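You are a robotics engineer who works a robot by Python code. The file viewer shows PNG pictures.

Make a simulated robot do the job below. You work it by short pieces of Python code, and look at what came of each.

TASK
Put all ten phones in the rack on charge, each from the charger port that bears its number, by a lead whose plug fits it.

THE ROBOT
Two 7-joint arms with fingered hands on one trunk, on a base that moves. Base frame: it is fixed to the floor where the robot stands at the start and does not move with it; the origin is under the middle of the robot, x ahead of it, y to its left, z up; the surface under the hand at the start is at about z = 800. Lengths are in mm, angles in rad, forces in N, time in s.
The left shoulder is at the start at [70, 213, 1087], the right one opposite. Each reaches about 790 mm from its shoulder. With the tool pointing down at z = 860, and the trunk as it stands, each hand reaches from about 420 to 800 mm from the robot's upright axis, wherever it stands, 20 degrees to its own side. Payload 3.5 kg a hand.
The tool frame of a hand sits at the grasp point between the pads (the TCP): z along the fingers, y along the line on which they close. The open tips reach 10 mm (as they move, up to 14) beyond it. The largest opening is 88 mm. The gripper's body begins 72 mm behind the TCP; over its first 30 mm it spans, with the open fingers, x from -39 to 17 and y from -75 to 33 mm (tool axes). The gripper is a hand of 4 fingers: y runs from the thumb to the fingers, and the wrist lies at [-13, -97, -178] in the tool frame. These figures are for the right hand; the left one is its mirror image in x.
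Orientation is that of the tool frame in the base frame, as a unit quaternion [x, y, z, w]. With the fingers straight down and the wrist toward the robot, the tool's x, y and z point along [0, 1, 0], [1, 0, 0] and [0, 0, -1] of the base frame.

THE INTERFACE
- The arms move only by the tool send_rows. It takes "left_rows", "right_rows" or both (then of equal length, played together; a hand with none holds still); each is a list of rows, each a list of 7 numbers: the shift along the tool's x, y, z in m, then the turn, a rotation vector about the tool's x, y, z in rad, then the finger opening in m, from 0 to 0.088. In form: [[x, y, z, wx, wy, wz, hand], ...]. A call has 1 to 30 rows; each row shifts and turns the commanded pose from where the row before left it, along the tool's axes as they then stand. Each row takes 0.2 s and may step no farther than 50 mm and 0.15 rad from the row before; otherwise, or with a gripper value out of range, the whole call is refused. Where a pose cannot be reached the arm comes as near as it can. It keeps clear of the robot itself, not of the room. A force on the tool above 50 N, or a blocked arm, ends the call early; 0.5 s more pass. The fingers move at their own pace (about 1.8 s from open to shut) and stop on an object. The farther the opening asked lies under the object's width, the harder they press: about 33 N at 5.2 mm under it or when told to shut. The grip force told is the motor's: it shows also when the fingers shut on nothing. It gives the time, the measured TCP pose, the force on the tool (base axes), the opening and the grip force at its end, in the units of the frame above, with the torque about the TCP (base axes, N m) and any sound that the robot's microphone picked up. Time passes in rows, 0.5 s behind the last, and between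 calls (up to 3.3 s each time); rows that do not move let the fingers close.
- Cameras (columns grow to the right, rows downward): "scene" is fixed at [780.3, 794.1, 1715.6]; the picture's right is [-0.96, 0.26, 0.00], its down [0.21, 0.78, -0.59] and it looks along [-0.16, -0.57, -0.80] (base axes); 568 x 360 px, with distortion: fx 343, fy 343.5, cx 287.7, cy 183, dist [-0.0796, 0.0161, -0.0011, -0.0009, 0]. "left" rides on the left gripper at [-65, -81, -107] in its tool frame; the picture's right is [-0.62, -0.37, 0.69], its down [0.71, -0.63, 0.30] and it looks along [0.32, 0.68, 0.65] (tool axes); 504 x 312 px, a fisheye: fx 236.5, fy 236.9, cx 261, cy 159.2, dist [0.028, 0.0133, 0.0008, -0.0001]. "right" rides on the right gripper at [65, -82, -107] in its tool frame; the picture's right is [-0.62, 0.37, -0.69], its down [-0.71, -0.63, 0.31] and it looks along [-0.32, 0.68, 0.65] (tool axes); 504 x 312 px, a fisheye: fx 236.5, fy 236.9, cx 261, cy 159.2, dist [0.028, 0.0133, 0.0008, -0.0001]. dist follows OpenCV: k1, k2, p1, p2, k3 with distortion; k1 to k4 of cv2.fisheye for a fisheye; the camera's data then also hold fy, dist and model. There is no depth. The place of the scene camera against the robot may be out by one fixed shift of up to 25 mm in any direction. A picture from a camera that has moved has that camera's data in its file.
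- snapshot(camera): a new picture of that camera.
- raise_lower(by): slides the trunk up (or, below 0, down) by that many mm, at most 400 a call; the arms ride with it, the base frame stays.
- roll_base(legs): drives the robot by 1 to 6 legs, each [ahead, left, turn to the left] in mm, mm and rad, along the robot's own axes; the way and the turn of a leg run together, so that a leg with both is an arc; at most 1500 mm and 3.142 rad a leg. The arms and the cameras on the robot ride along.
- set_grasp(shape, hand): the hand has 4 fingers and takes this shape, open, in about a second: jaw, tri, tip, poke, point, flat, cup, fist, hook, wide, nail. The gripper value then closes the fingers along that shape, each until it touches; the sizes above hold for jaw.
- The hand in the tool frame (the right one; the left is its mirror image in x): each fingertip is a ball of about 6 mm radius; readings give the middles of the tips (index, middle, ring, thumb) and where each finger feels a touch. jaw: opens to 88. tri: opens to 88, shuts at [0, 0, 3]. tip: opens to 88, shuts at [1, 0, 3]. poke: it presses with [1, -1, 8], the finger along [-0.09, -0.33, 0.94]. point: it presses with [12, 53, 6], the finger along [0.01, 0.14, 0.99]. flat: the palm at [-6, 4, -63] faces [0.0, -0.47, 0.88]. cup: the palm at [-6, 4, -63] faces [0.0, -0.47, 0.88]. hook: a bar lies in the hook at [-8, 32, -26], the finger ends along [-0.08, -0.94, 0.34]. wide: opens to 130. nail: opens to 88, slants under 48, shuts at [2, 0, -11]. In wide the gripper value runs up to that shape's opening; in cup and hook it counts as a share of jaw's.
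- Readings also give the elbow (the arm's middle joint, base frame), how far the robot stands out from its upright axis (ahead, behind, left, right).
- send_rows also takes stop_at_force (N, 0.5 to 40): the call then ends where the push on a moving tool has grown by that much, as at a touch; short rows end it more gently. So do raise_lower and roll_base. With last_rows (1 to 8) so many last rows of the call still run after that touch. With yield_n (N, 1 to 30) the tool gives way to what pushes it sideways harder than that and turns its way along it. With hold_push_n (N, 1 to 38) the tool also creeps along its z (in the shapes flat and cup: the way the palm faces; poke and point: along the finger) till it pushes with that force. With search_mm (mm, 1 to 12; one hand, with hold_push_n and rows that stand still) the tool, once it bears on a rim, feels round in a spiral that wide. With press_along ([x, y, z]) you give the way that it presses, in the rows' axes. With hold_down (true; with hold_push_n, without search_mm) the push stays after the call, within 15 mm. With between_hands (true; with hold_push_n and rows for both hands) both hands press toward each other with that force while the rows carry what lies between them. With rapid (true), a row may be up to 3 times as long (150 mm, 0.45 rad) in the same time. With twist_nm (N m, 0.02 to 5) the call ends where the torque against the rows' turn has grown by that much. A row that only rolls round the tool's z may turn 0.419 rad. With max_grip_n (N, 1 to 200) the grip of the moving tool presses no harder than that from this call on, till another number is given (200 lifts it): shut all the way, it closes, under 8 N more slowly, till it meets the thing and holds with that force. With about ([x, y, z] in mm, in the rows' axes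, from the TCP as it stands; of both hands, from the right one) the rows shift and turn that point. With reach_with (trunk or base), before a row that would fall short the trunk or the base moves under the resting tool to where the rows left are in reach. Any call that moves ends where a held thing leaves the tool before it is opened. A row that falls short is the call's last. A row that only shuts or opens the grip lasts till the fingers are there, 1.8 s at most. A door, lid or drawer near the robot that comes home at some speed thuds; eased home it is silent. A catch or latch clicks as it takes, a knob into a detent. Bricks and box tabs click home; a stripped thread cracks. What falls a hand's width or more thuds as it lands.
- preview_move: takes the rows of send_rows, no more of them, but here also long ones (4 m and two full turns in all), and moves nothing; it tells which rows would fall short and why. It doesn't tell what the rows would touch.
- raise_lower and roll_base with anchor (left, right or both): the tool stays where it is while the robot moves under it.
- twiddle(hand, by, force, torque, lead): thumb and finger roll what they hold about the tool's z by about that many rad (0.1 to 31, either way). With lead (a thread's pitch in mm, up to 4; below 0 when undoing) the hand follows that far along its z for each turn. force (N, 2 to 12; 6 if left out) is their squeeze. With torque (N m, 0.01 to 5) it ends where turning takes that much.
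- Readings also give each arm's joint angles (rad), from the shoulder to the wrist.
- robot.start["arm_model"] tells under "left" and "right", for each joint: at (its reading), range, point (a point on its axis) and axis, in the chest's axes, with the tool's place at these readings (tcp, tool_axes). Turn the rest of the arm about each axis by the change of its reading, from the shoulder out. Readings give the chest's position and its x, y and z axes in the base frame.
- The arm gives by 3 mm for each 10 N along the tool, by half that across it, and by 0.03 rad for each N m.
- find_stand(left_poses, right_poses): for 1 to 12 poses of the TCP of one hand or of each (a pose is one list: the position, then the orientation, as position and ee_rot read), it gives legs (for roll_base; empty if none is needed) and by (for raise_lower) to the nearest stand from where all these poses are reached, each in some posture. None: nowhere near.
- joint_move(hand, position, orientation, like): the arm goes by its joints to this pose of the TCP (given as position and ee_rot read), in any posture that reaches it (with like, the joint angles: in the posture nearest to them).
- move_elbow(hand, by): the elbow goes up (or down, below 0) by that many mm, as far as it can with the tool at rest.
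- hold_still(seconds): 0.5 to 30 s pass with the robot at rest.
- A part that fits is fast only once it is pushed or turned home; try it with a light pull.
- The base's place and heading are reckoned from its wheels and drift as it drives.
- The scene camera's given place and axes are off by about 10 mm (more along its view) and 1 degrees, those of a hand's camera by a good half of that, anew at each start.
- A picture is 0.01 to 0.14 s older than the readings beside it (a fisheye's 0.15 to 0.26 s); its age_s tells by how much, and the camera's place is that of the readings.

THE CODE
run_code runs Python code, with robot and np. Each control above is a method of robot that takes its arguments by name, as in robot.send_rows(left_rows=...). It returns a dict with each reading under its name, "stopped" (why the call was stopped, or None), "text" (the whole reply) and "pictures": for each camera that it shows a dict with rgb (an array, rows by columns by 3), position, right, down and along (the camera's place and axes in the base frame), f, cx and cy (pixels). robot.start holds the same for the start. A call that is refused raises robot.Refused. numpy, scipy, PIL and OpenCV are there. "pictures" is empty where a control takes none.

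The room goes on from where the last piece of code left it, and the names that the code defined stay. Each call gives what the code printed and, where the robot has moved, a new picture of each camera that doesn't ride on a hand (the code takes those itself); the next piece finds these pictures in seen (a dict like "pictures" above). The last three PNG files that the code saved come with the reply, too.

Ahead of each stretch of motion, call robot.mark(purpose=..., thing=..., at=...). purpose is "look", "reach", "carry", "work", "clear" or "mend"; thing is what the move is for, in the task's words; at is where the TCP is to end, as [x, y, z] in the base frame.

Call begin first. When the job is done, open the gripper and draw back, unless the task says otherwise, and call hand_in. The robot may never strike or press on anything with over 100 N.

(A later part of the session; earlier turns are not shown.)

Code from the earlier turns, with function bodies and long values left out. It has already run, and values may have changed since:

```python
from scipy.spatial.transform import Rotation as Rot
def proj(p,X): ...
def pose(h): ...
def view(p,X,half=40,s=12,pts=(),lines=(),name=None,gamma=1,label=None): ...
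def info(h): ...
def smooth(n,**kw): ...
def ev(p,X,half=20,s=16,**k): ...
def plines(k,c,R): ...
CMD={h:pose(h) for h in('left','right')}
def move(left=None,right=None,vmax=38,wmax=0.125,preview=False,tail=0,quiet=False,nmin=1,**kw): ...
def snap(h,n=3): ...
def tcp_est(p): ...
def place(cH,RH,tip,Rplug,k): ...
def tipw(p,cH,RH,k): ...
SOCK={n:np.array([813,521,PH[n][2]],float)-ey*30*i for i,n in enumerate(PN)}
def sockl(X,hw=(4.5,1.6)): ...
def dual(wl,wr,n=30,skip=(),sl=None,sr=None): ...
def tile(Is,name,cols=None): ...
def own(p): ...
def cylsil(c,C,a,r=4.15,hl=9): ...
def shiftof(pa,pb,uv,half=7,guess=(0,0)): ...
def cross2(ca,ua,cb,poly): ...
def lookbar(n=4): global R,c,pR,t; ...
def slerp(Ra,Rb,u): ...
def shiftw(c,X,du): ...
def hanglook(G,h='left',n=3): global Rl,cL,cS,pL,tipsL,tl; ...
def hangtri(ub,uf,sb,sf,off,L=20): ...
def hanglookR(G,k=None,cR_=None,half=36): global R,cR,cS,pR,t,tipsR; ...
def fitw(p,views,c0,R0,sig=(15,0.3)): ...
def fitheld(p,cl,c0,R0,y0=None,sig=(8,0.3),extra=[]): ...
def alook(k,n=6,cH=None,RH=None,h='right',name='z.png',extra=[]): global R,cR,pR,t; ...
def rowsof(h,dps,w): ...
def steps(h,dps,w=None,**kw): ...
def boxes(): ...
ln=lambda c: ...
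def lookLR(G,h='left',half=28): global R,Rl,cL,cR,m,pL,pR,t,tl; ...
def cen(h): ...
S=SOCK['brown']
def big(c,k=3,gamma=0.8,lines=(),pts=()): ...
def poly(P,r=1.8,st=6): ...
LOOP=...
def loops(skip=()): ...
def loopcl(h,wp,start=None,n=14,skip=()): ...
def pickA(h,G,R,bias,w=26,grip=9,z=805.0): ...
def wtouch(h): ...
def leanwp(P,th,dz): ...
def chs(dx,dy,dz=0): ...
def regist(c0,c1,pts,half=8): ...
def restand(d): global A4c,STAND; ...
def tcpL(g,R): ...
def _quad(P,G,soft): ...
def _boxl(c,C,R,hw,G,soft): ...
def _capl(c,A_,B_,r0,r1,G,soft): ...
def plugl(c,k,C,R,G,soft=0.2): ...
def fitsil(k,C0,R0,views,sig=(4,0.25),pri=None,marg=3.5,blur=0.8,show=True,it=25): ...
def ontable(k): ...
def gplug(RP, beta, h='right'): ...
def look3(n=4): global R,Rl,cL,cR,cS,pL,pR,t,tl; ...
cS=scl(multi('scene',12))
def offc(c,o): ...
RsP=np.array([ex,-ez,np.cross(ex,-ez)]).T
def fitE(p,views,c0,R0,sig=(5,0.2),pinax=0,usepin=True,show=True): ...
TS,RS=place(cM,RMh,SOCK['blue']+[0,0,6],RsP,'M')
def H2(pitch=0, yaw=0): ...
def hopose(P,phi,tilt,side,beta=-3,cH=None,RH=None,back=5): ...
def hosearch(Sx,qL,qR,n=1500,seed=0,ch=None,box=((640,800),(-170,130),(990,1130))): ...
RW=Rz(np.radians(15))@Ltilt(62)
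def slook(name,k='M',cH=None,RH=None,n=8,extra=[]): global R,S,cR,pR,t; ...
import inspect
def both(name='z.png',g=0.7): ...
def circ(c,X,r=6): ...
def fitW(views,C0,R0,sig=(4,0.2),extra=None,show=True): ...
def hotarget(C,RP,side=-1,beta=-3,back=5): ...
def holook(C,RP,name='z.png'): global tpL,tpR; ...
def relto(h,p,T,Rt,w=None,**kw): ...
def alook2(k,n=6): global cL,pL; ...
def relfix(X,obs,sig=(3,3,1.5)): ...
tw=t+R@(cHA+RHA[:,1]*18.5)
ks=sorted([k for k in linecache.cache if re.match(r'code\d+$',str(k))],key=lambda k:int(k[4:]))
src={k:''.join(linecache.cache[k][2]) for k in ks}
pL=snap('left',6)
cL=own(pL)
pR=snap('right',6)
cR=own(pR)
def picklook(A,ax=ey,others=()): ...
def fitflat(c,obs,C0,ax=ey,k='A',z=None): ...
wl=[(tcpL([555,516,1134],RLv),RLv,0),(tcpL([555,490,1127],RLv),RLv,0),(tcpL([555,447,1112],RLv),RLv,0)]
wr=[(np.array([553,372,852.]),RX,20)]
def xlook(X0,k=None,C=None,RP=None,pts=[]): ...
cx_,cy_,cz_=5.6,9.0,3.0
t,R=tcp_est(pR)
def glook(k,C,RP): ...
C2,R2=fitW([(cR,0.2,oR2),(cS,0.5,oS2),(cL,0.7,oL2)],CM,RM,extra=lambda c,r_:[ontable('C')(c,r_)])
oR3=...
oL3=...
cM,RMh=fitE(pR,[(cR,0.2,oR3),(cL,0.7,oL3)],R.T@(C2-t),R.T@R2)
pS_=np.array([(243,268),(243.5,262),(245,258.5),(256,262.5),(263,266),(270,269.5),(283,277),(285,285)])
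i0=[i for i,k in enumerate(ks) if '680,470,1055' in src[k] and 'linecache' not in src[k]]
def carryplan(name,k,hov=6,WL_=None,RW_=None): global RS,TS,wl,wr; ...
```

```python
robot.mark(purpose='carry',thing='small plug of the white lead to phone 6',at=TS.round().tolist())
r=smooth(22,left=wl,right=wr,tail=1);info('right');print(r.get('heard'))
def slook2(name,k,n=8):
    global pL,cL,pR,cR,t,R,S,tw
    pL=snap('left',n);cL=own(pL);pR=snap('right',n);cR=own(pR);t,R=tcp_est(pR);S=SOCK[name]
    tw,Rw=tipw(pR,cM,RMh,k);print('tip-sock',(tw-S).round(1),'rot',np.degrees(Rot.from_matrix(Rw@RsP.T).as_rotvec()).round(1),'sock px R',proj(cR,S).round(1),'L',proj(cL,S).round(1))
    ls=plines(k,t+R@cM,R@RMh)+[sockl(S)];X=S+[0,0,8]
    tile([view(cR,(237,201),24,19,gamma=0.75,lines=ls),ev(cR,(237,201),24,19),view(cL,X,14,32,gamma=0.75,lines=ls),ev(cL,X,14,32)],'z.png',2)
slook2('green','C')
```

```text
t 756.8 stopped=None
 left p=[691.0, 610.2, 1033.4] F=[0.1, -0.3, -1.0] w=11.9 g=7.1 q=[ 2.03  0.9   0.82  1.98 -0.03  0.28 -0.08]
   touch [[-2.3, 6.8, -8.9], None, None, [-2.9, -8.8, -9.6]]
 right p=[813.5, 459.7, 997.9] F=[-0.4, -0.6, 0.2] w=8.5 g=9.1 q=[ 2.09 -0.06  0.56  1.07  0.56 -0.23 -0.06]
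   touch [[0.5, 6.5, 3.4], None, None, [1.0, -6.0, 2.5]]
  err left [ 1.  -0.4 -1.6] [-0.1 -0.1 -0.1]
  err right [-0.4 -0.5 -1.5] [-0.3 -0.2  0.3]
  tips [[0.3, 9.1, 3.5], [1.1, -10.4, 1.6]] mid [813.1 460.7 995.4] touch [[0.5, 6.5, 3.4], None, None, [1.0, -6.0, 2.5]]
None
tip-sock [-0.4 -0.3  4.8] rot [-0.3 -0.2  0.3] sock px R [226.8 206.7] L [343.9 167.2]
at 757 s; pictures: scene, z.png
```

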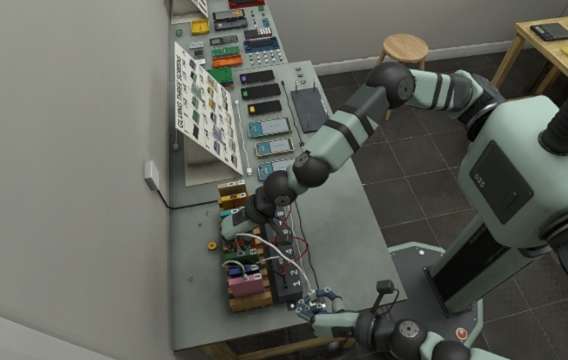

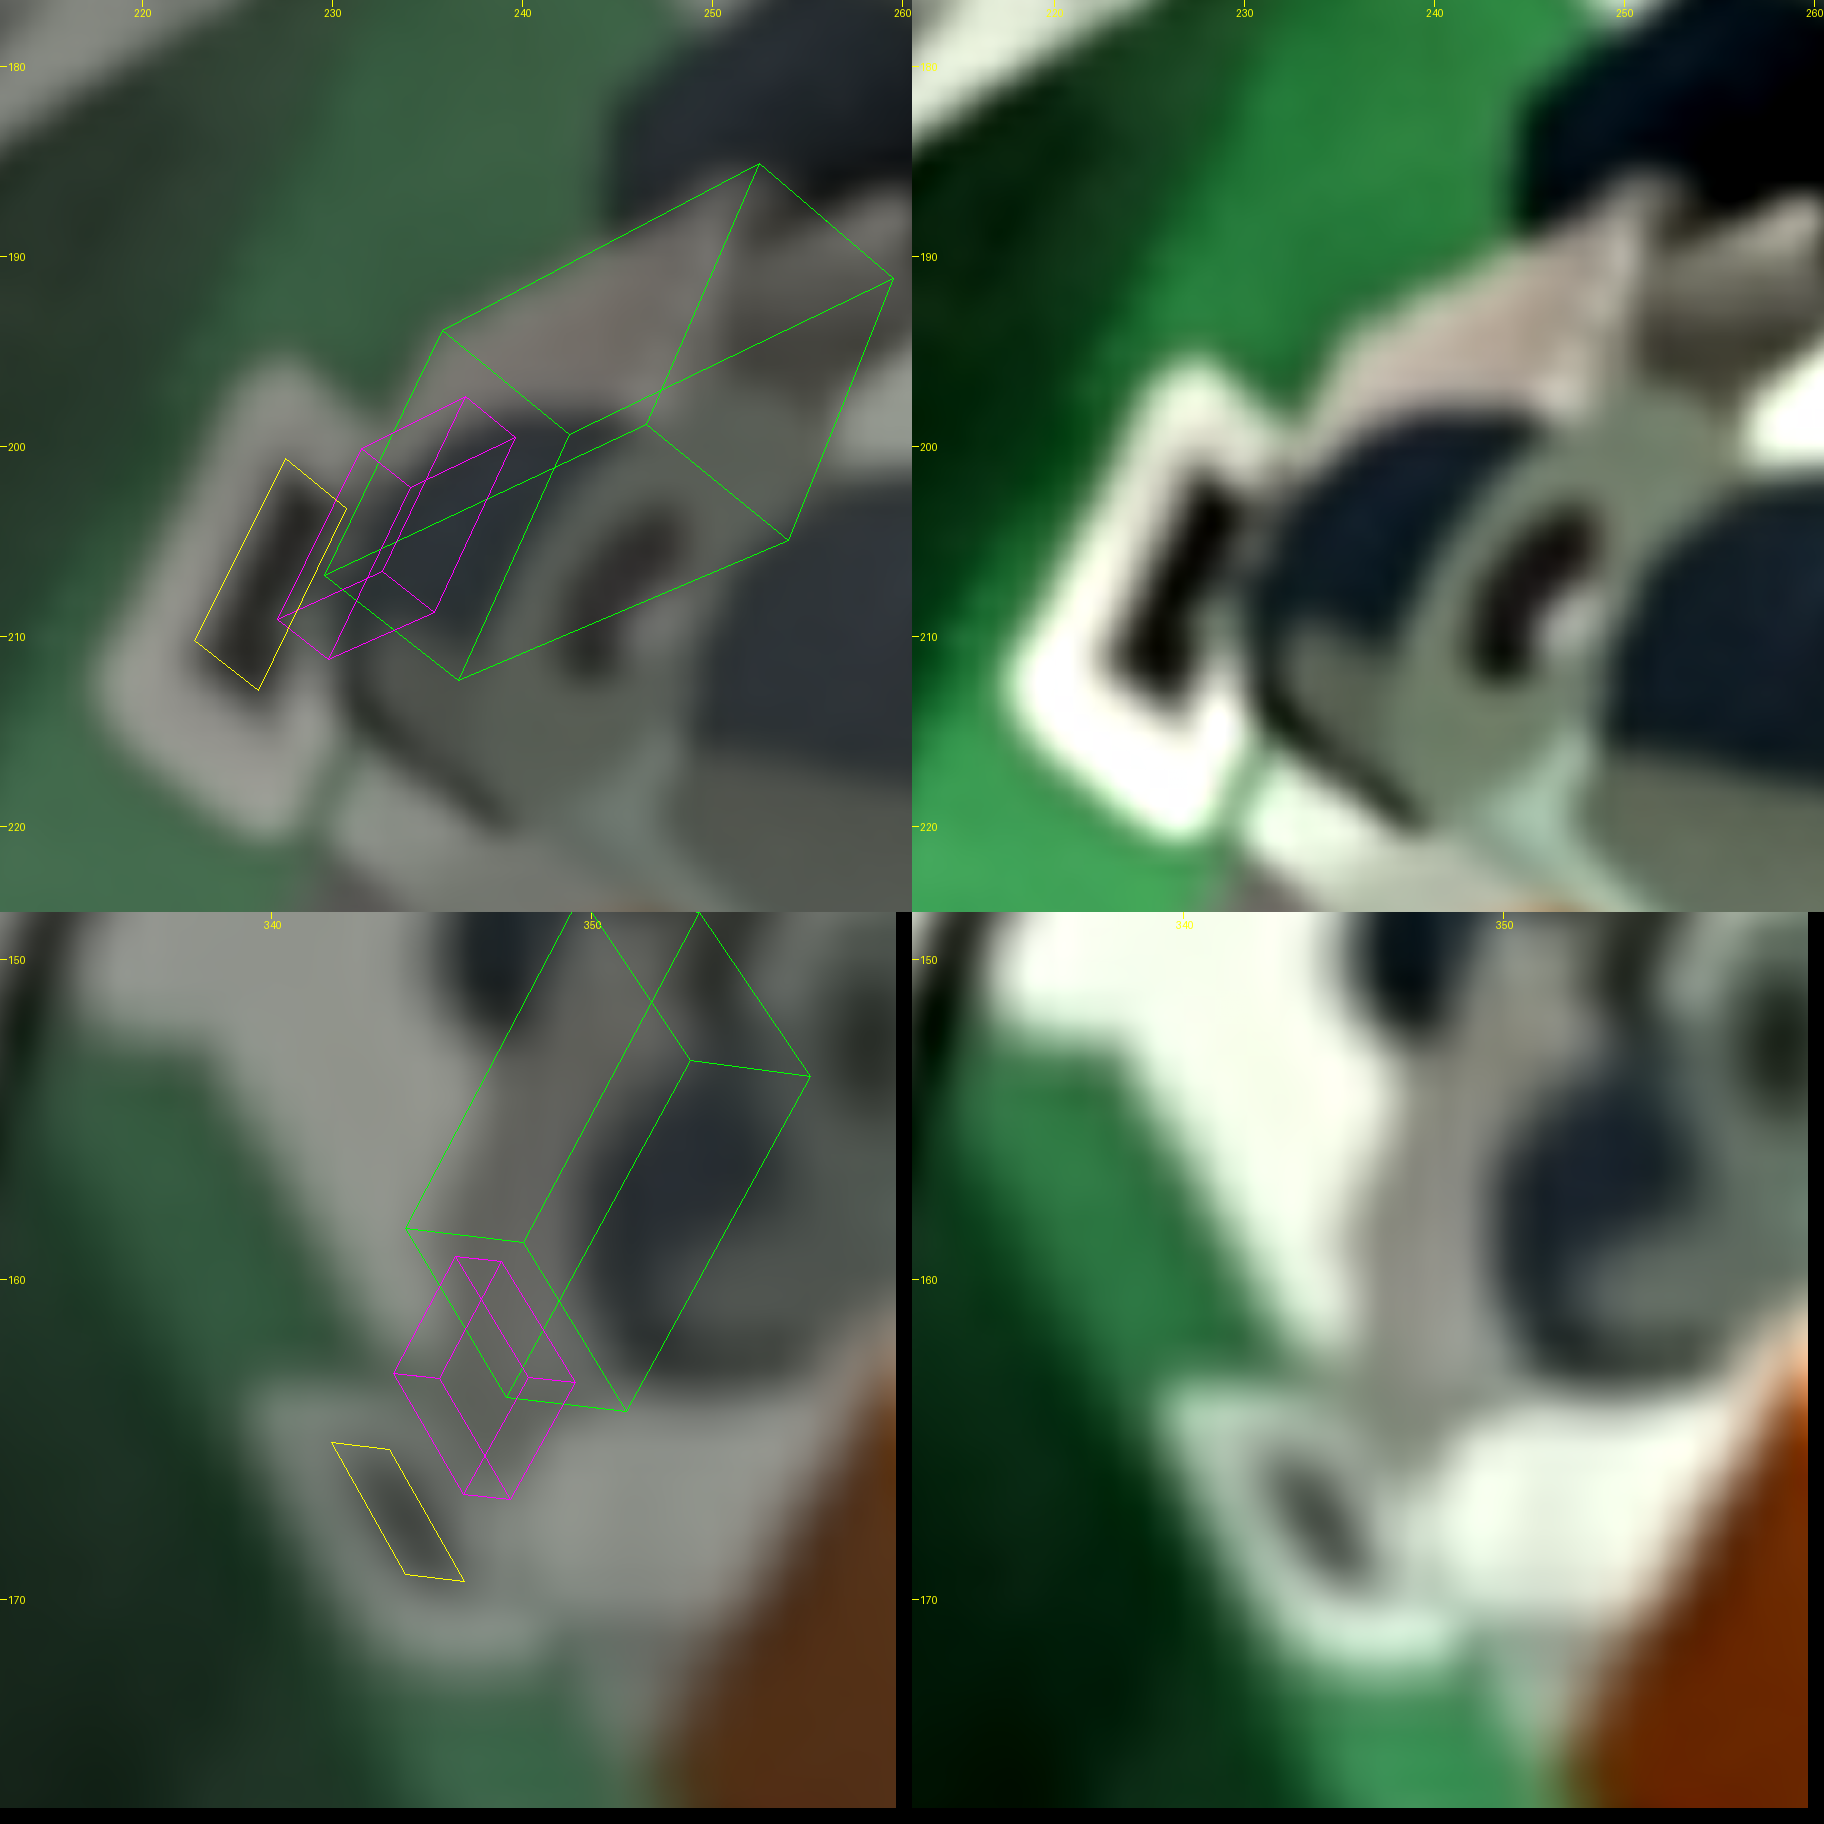

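```python
d=relfix(S+[0,0,3],[(cR,(-0.7,-1.0),0.4),(cL,(0.4,-0.6),0.5)],sig=(3,3,1.0));e=tw-S+d;print(e)
robot.mark(purpose='work',thing='small plug into phone 6',at=(TS-[0,0,13]).round().tolist())
r=steps('right',[[-e[0]/2,-e[1]/2,-1.3],[-e[0]/2,-e[1]/2,-(e[2]-2.0)+1.3],[0,0,0]],0);slook2('green','C')
```

```text
fix [-0.2  1.   0.8] sd [0.6 0.5 0.8] res [ 0.4  0.3 -1.4  0.4]
[-0.62  0.74  5.57]
t 757.4 stopped=None
 right p=[813.7, 461.1, 995.6] F=[-0.4, -1.0, 0.5] w=8.5 g=9.3 q=[ 2.08 -0.06  0.56  1.07  0.55 -0.23 -0.06]
   touch [[1.1, 5.5, 2.7], None, None, [1.3, -5.8, 2.8]]
  tips [[0.3, 9.1, 3.5], [1.1, -10.4, 1.6]] mid [813.3 462.1 993.1] touch [[1.1, 5.5, 2.7], None, None, [1.3, -5.8, 2.8]]
tip-sock [-0.2  0.1  2.3] rot [-0.3 -0.2  0.3] sock px R [229.  206.3] L [344.1 167.2]
at 757 s; pictures: scene, z.png
```

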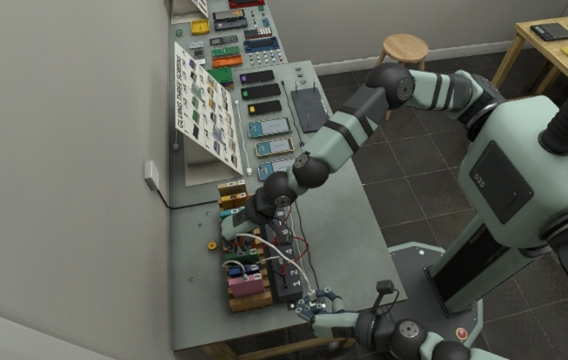

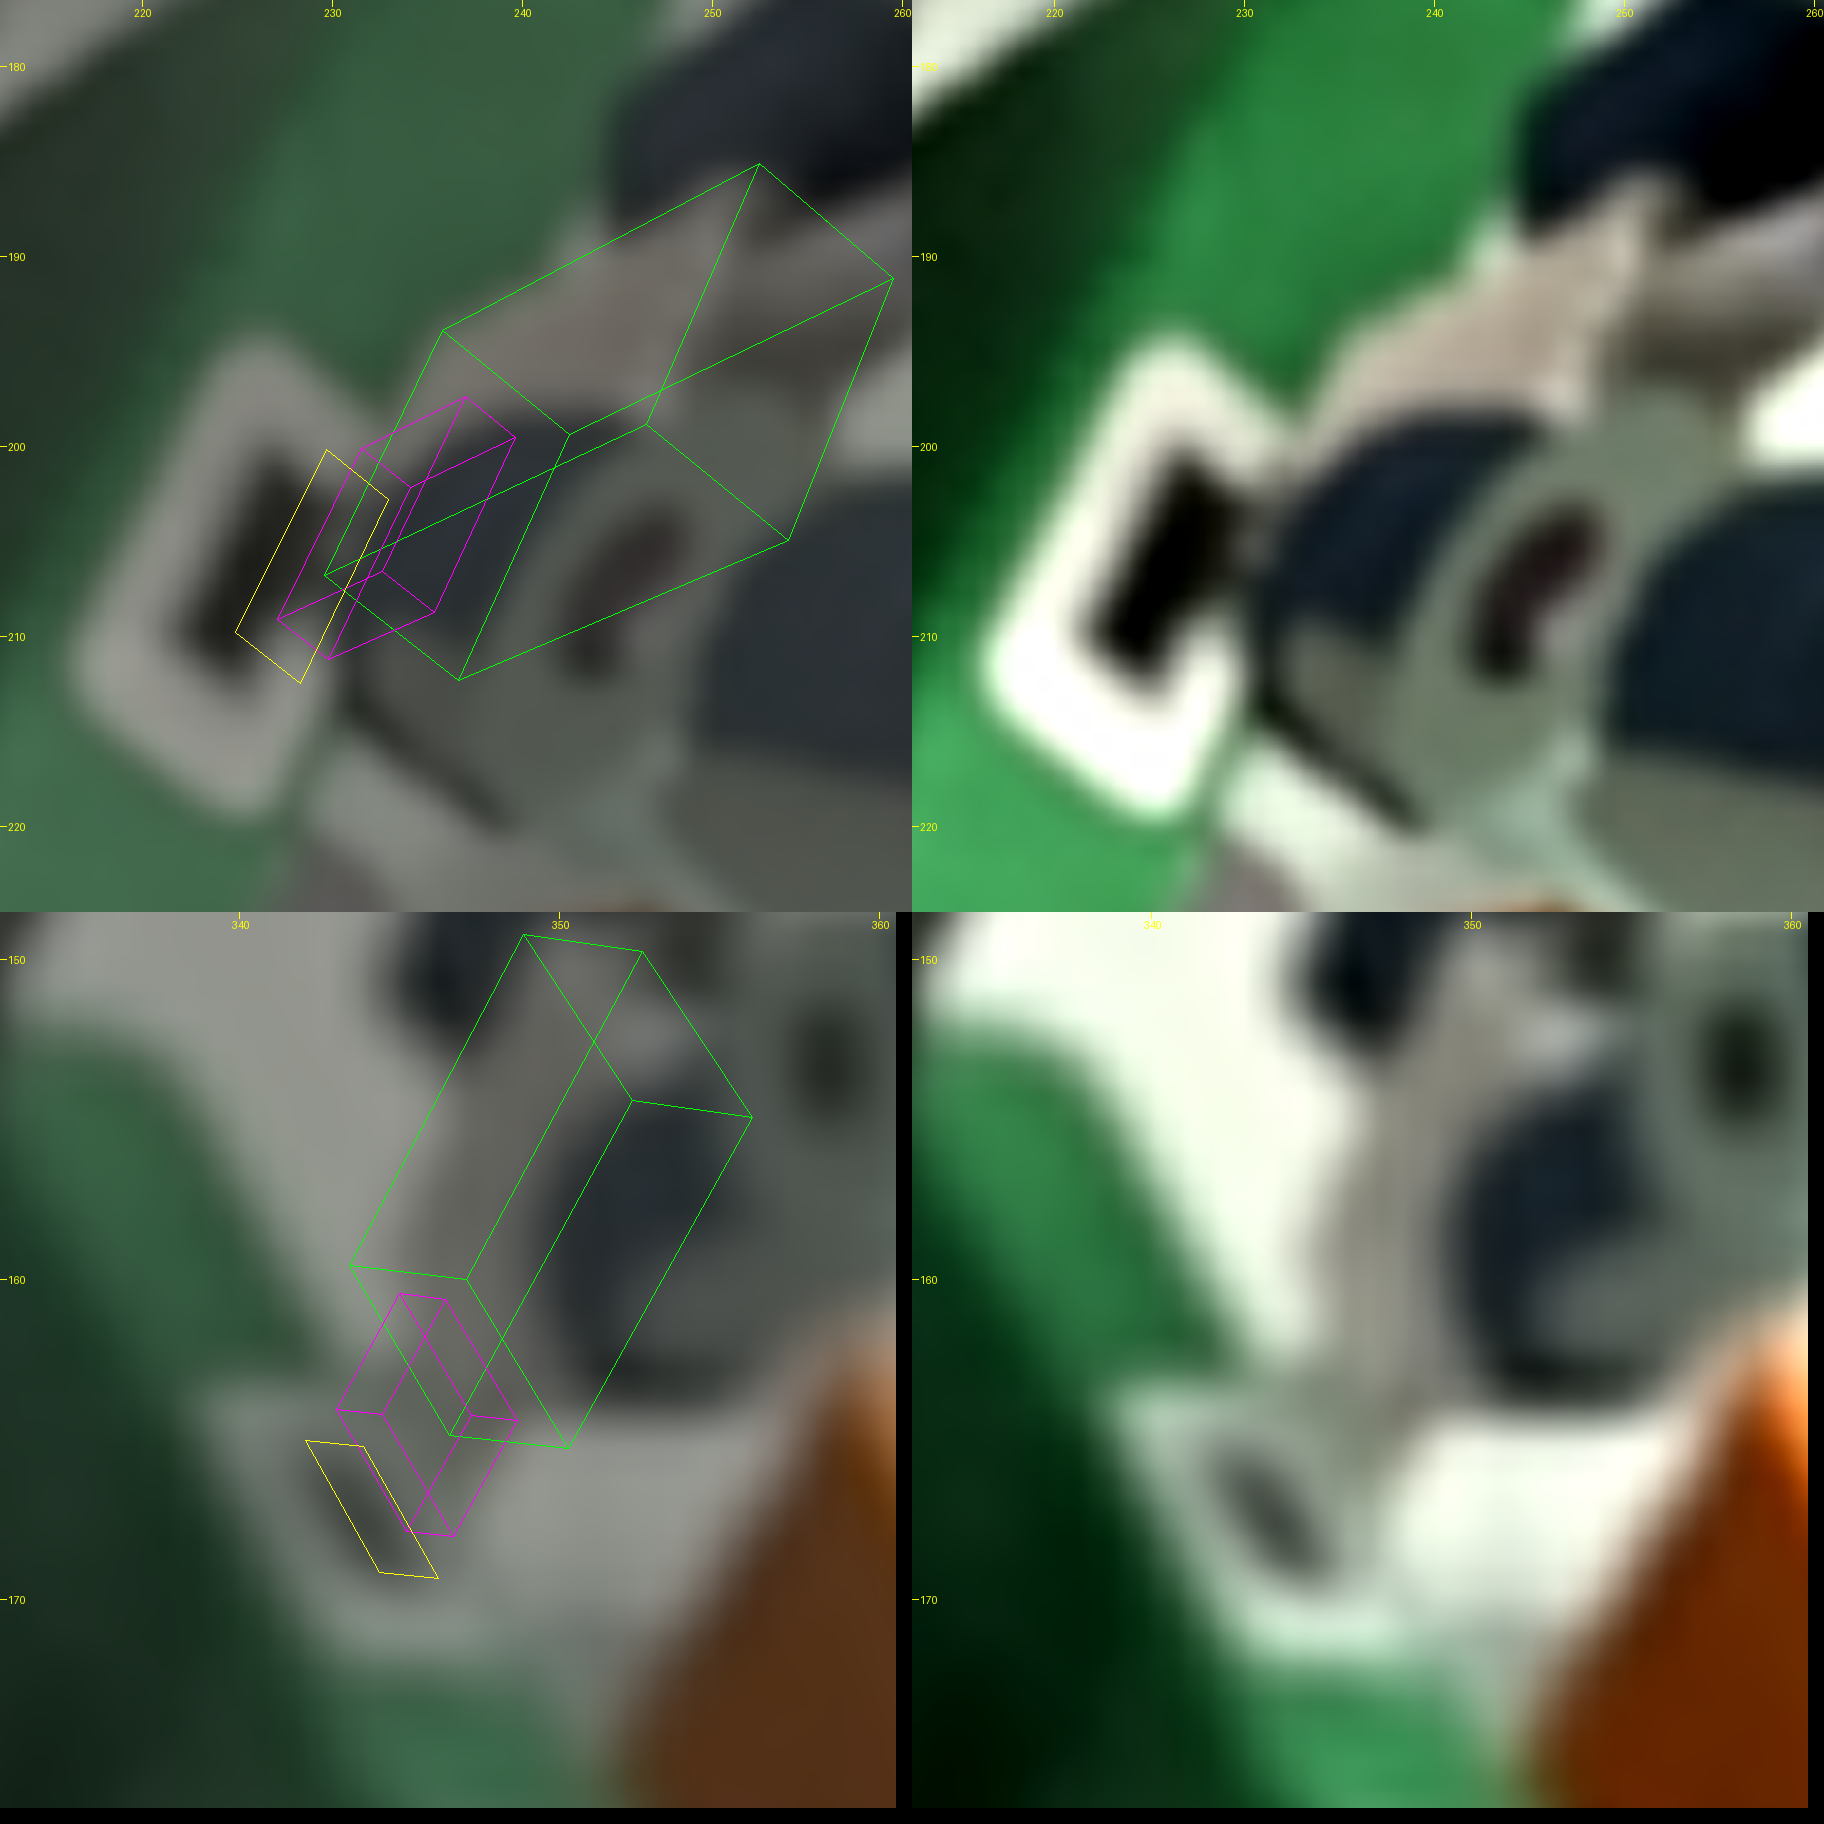

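```python
d=relfix(S+[0,0,3],[(cR,(2.9,0.1),0.4),(cL,(1.2,-1.1),0.4)],sig=(3,3,1.5));e=tw-S+d;print(e)
for c in (cR,cL): print(np.stack([proj(c,S+e_)-proj(c,S) for e_ in np.eye(3)],1))
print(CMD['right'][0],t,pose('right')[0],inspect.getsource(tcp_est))
```

```text
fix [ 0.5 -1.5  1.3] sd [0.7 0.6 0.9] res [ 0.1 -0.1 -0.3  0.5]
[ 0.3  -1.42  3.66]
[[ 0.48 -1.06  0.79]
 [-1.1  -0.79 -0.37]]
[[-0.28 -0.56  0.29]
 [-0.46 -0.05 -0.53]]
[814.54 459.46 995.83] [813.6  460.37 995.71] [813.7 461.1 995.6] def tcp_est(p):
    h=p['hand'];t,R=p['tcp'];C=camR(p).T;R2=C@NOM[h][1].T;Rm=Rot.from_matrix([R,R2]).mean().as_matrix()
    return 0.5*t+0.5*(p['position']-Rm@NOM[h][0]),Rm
at 757 s; pictures: none, as the robot has not moved
```

```python
r=steps('right',[[-0.2,0.7,-1.0],[-0.1,0.5,-1.2],[0,0,0],[0,0,0]],0);slook2('green','C')
```

```text
t 758.3 stopped=None
 right p=[814.1, 459.4, 993.0] F=[0.39, 0.1, 0.45] w=8.5 g=9.2 q=[ 2.08 -0.07  0.56  1.07  0.55 -0.23 -0.06]
   touch [[1.3, 5.7, 3.2], None, None, [1.3, -6.0, 1.7]]
  tips [[0.3, 9.1, 3.5], [1.1, -10.4, 1.6]] mid [813.7 460.4 990.5] touch [[1.3, 5.7, 3.2], None, None, [1.3, -6.0, 1.7]]
tip-sock [ 0.5  0.4 -0.3] rot [-0.2 -0.2  0.3] sock px R [231.2 206.4] L [344.1 167.2]
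at 758 s; pictures: scene, z.png
```

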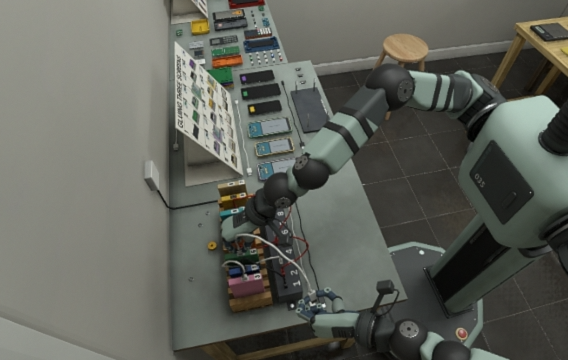

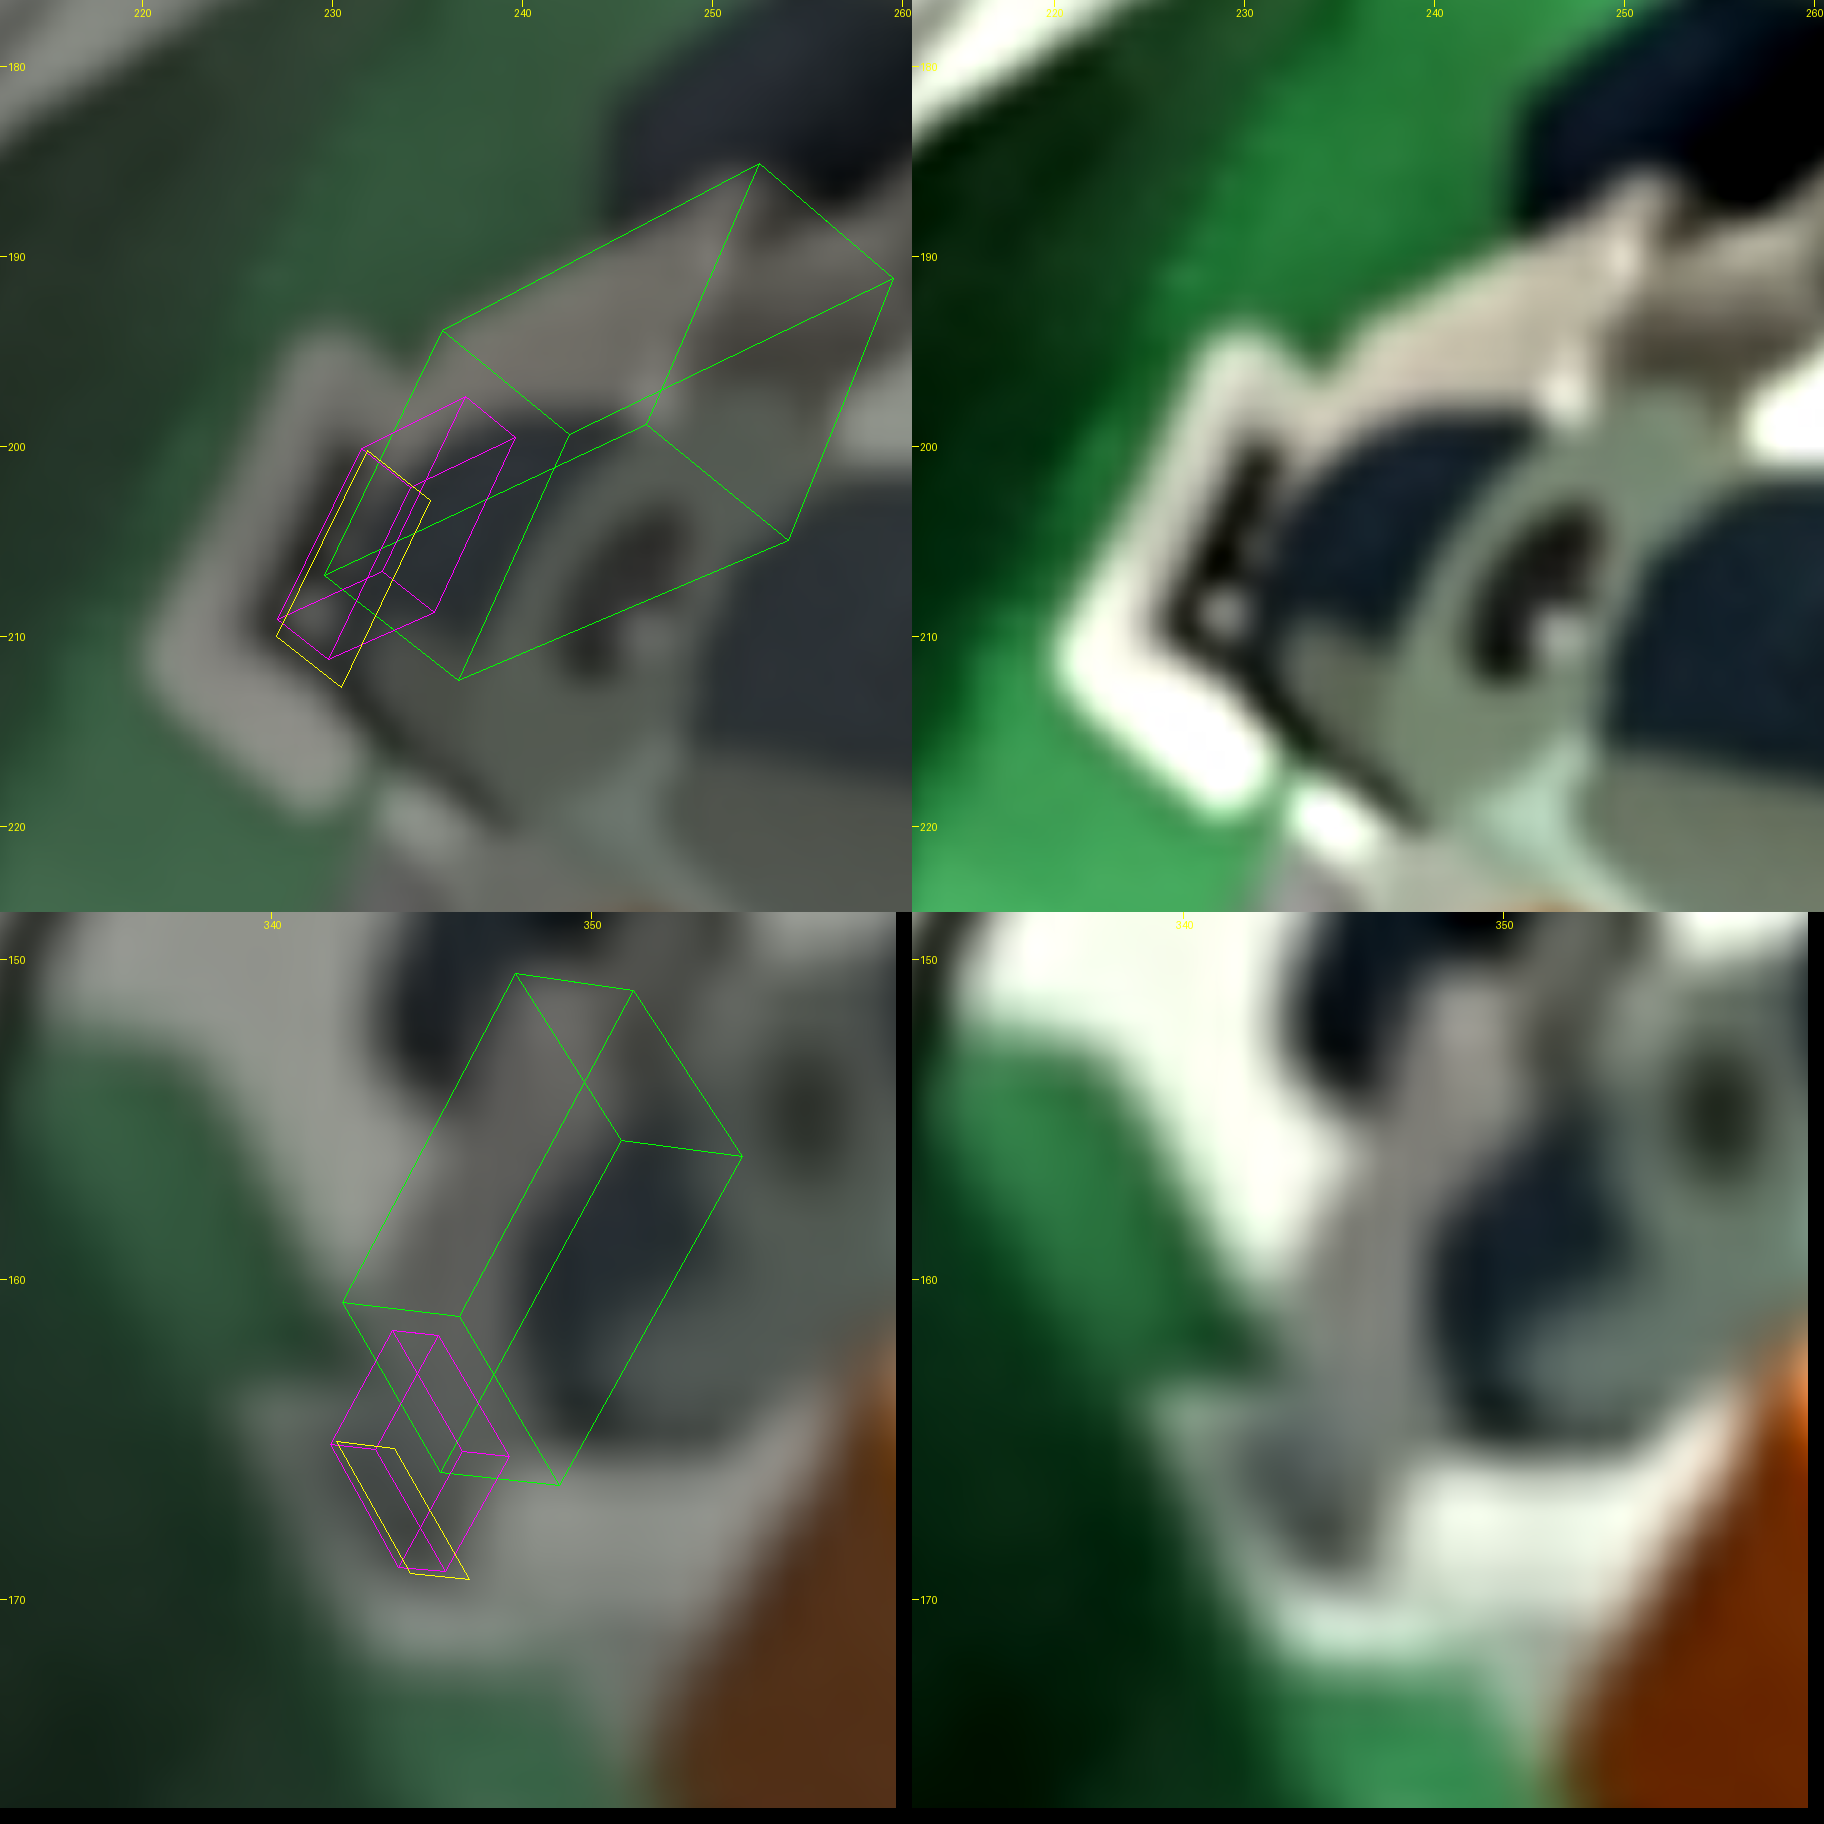

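```python
z0=t[2]
r=steps('right',[[0,0.15,-1.5]]+[[0,0,-1.5]]*4,0,stop_at_force=3.5,max_grip_n=10);print(r.get('heard'));slook2('green','C')
```

```text
t 759.8 stopped=stopped in row 5 (right hand): the force on the tool changed by as much as was asked; the commanded pose now lies on the row's line, as far along as the tool got
 right p=[813.5, 459.9, 991.3] F=[0.4, -0.1, 1.0] w=8.4 g=10.0 q=[ 2.07 -0.07  0.55  1.06  0.55 -0.23 -0.06]
   touch [[1.0, 5.5, 3.3], None, None, [2.0, -5.3, 3.1]]
  tips [[0.3, 9.1, 3.5], [2.4, -9.7, 1.0]] mid [813.5 461.5 989.2] touch [[1.0, 5.5, 3.3], None, None, [2.0, -5.3, 3.1]]
None
tip-sock [ 0.   0.4 -2.1] rot [-0.3 -0.2  0.2] sock px R [232.8 205.1] L [344.  167.1]
at 760 s; pictures: scene, z.png
```

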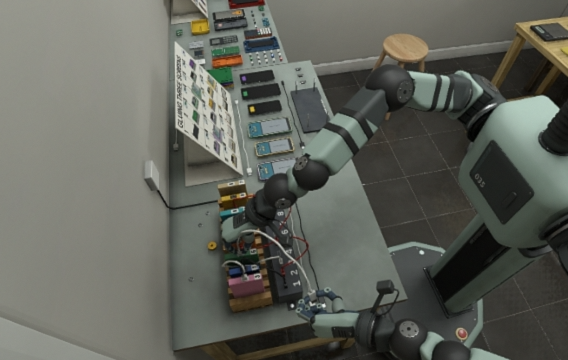

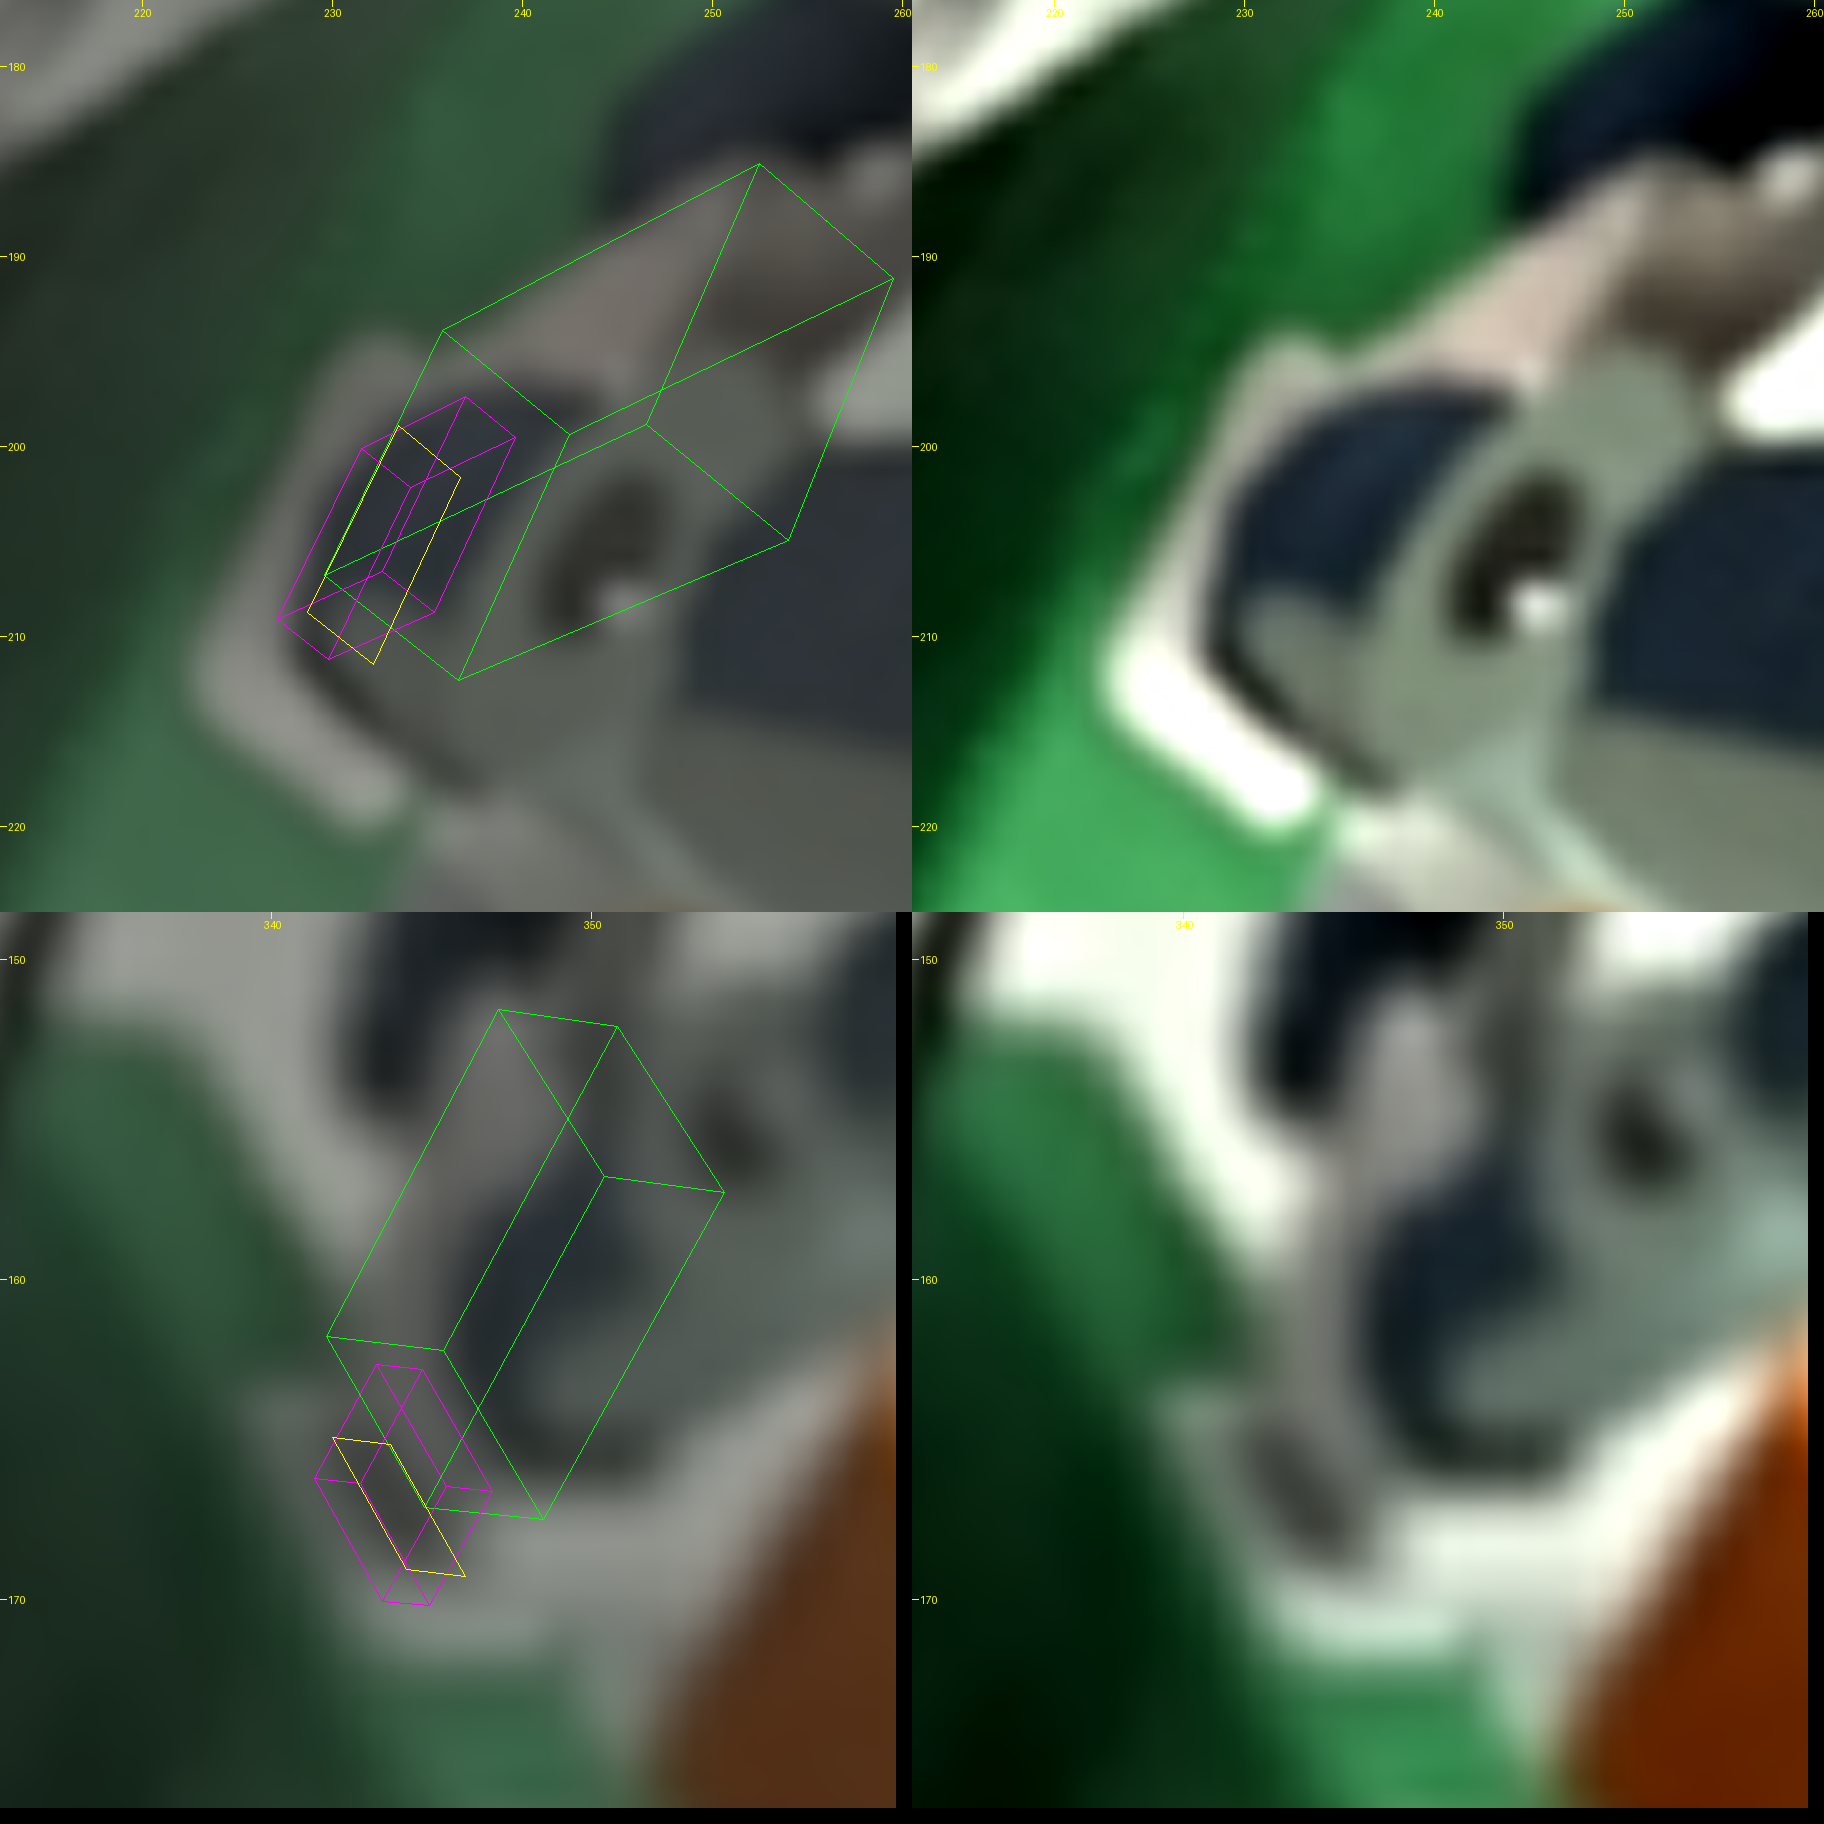

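```python
r=steps('right',[[0,-0.9,-1.3],[0,-0.8,-1.5],[0,-0.4,-1.8],[0,0,0]],0,max_grip_n=10);print(r.get('heard'));slook2('green','C')
```

```text
t 760.6 stopped=None
 right p=[814.1, 460.7, 989.9] F=[-1.0, 0.6, 5.9] w=7.6 g=9.5 q=[ 2.07 -0.06  0.55  1.07  0.55 -0.22 -0.06]
   touch [[1.3, 6.3, 2.4], None, None, [2.1, -6.4, 2.8]]
  tips [[0.3, 9.1, 3.5], [2.0, -9.8, 2.9]] mid [814.1 462.2 986.8] touch [[1.3, 6.3, 2.4], None, None, [2.1, -6.4, 2.8]]
None
tip-sock [ 0.7 -0.2 -3. ] rot [-0.2 -0.5  0.1] sock px R [232.6 205. ] L [343.7 167.2]
at 761 s; pictures: scene, z.png
```

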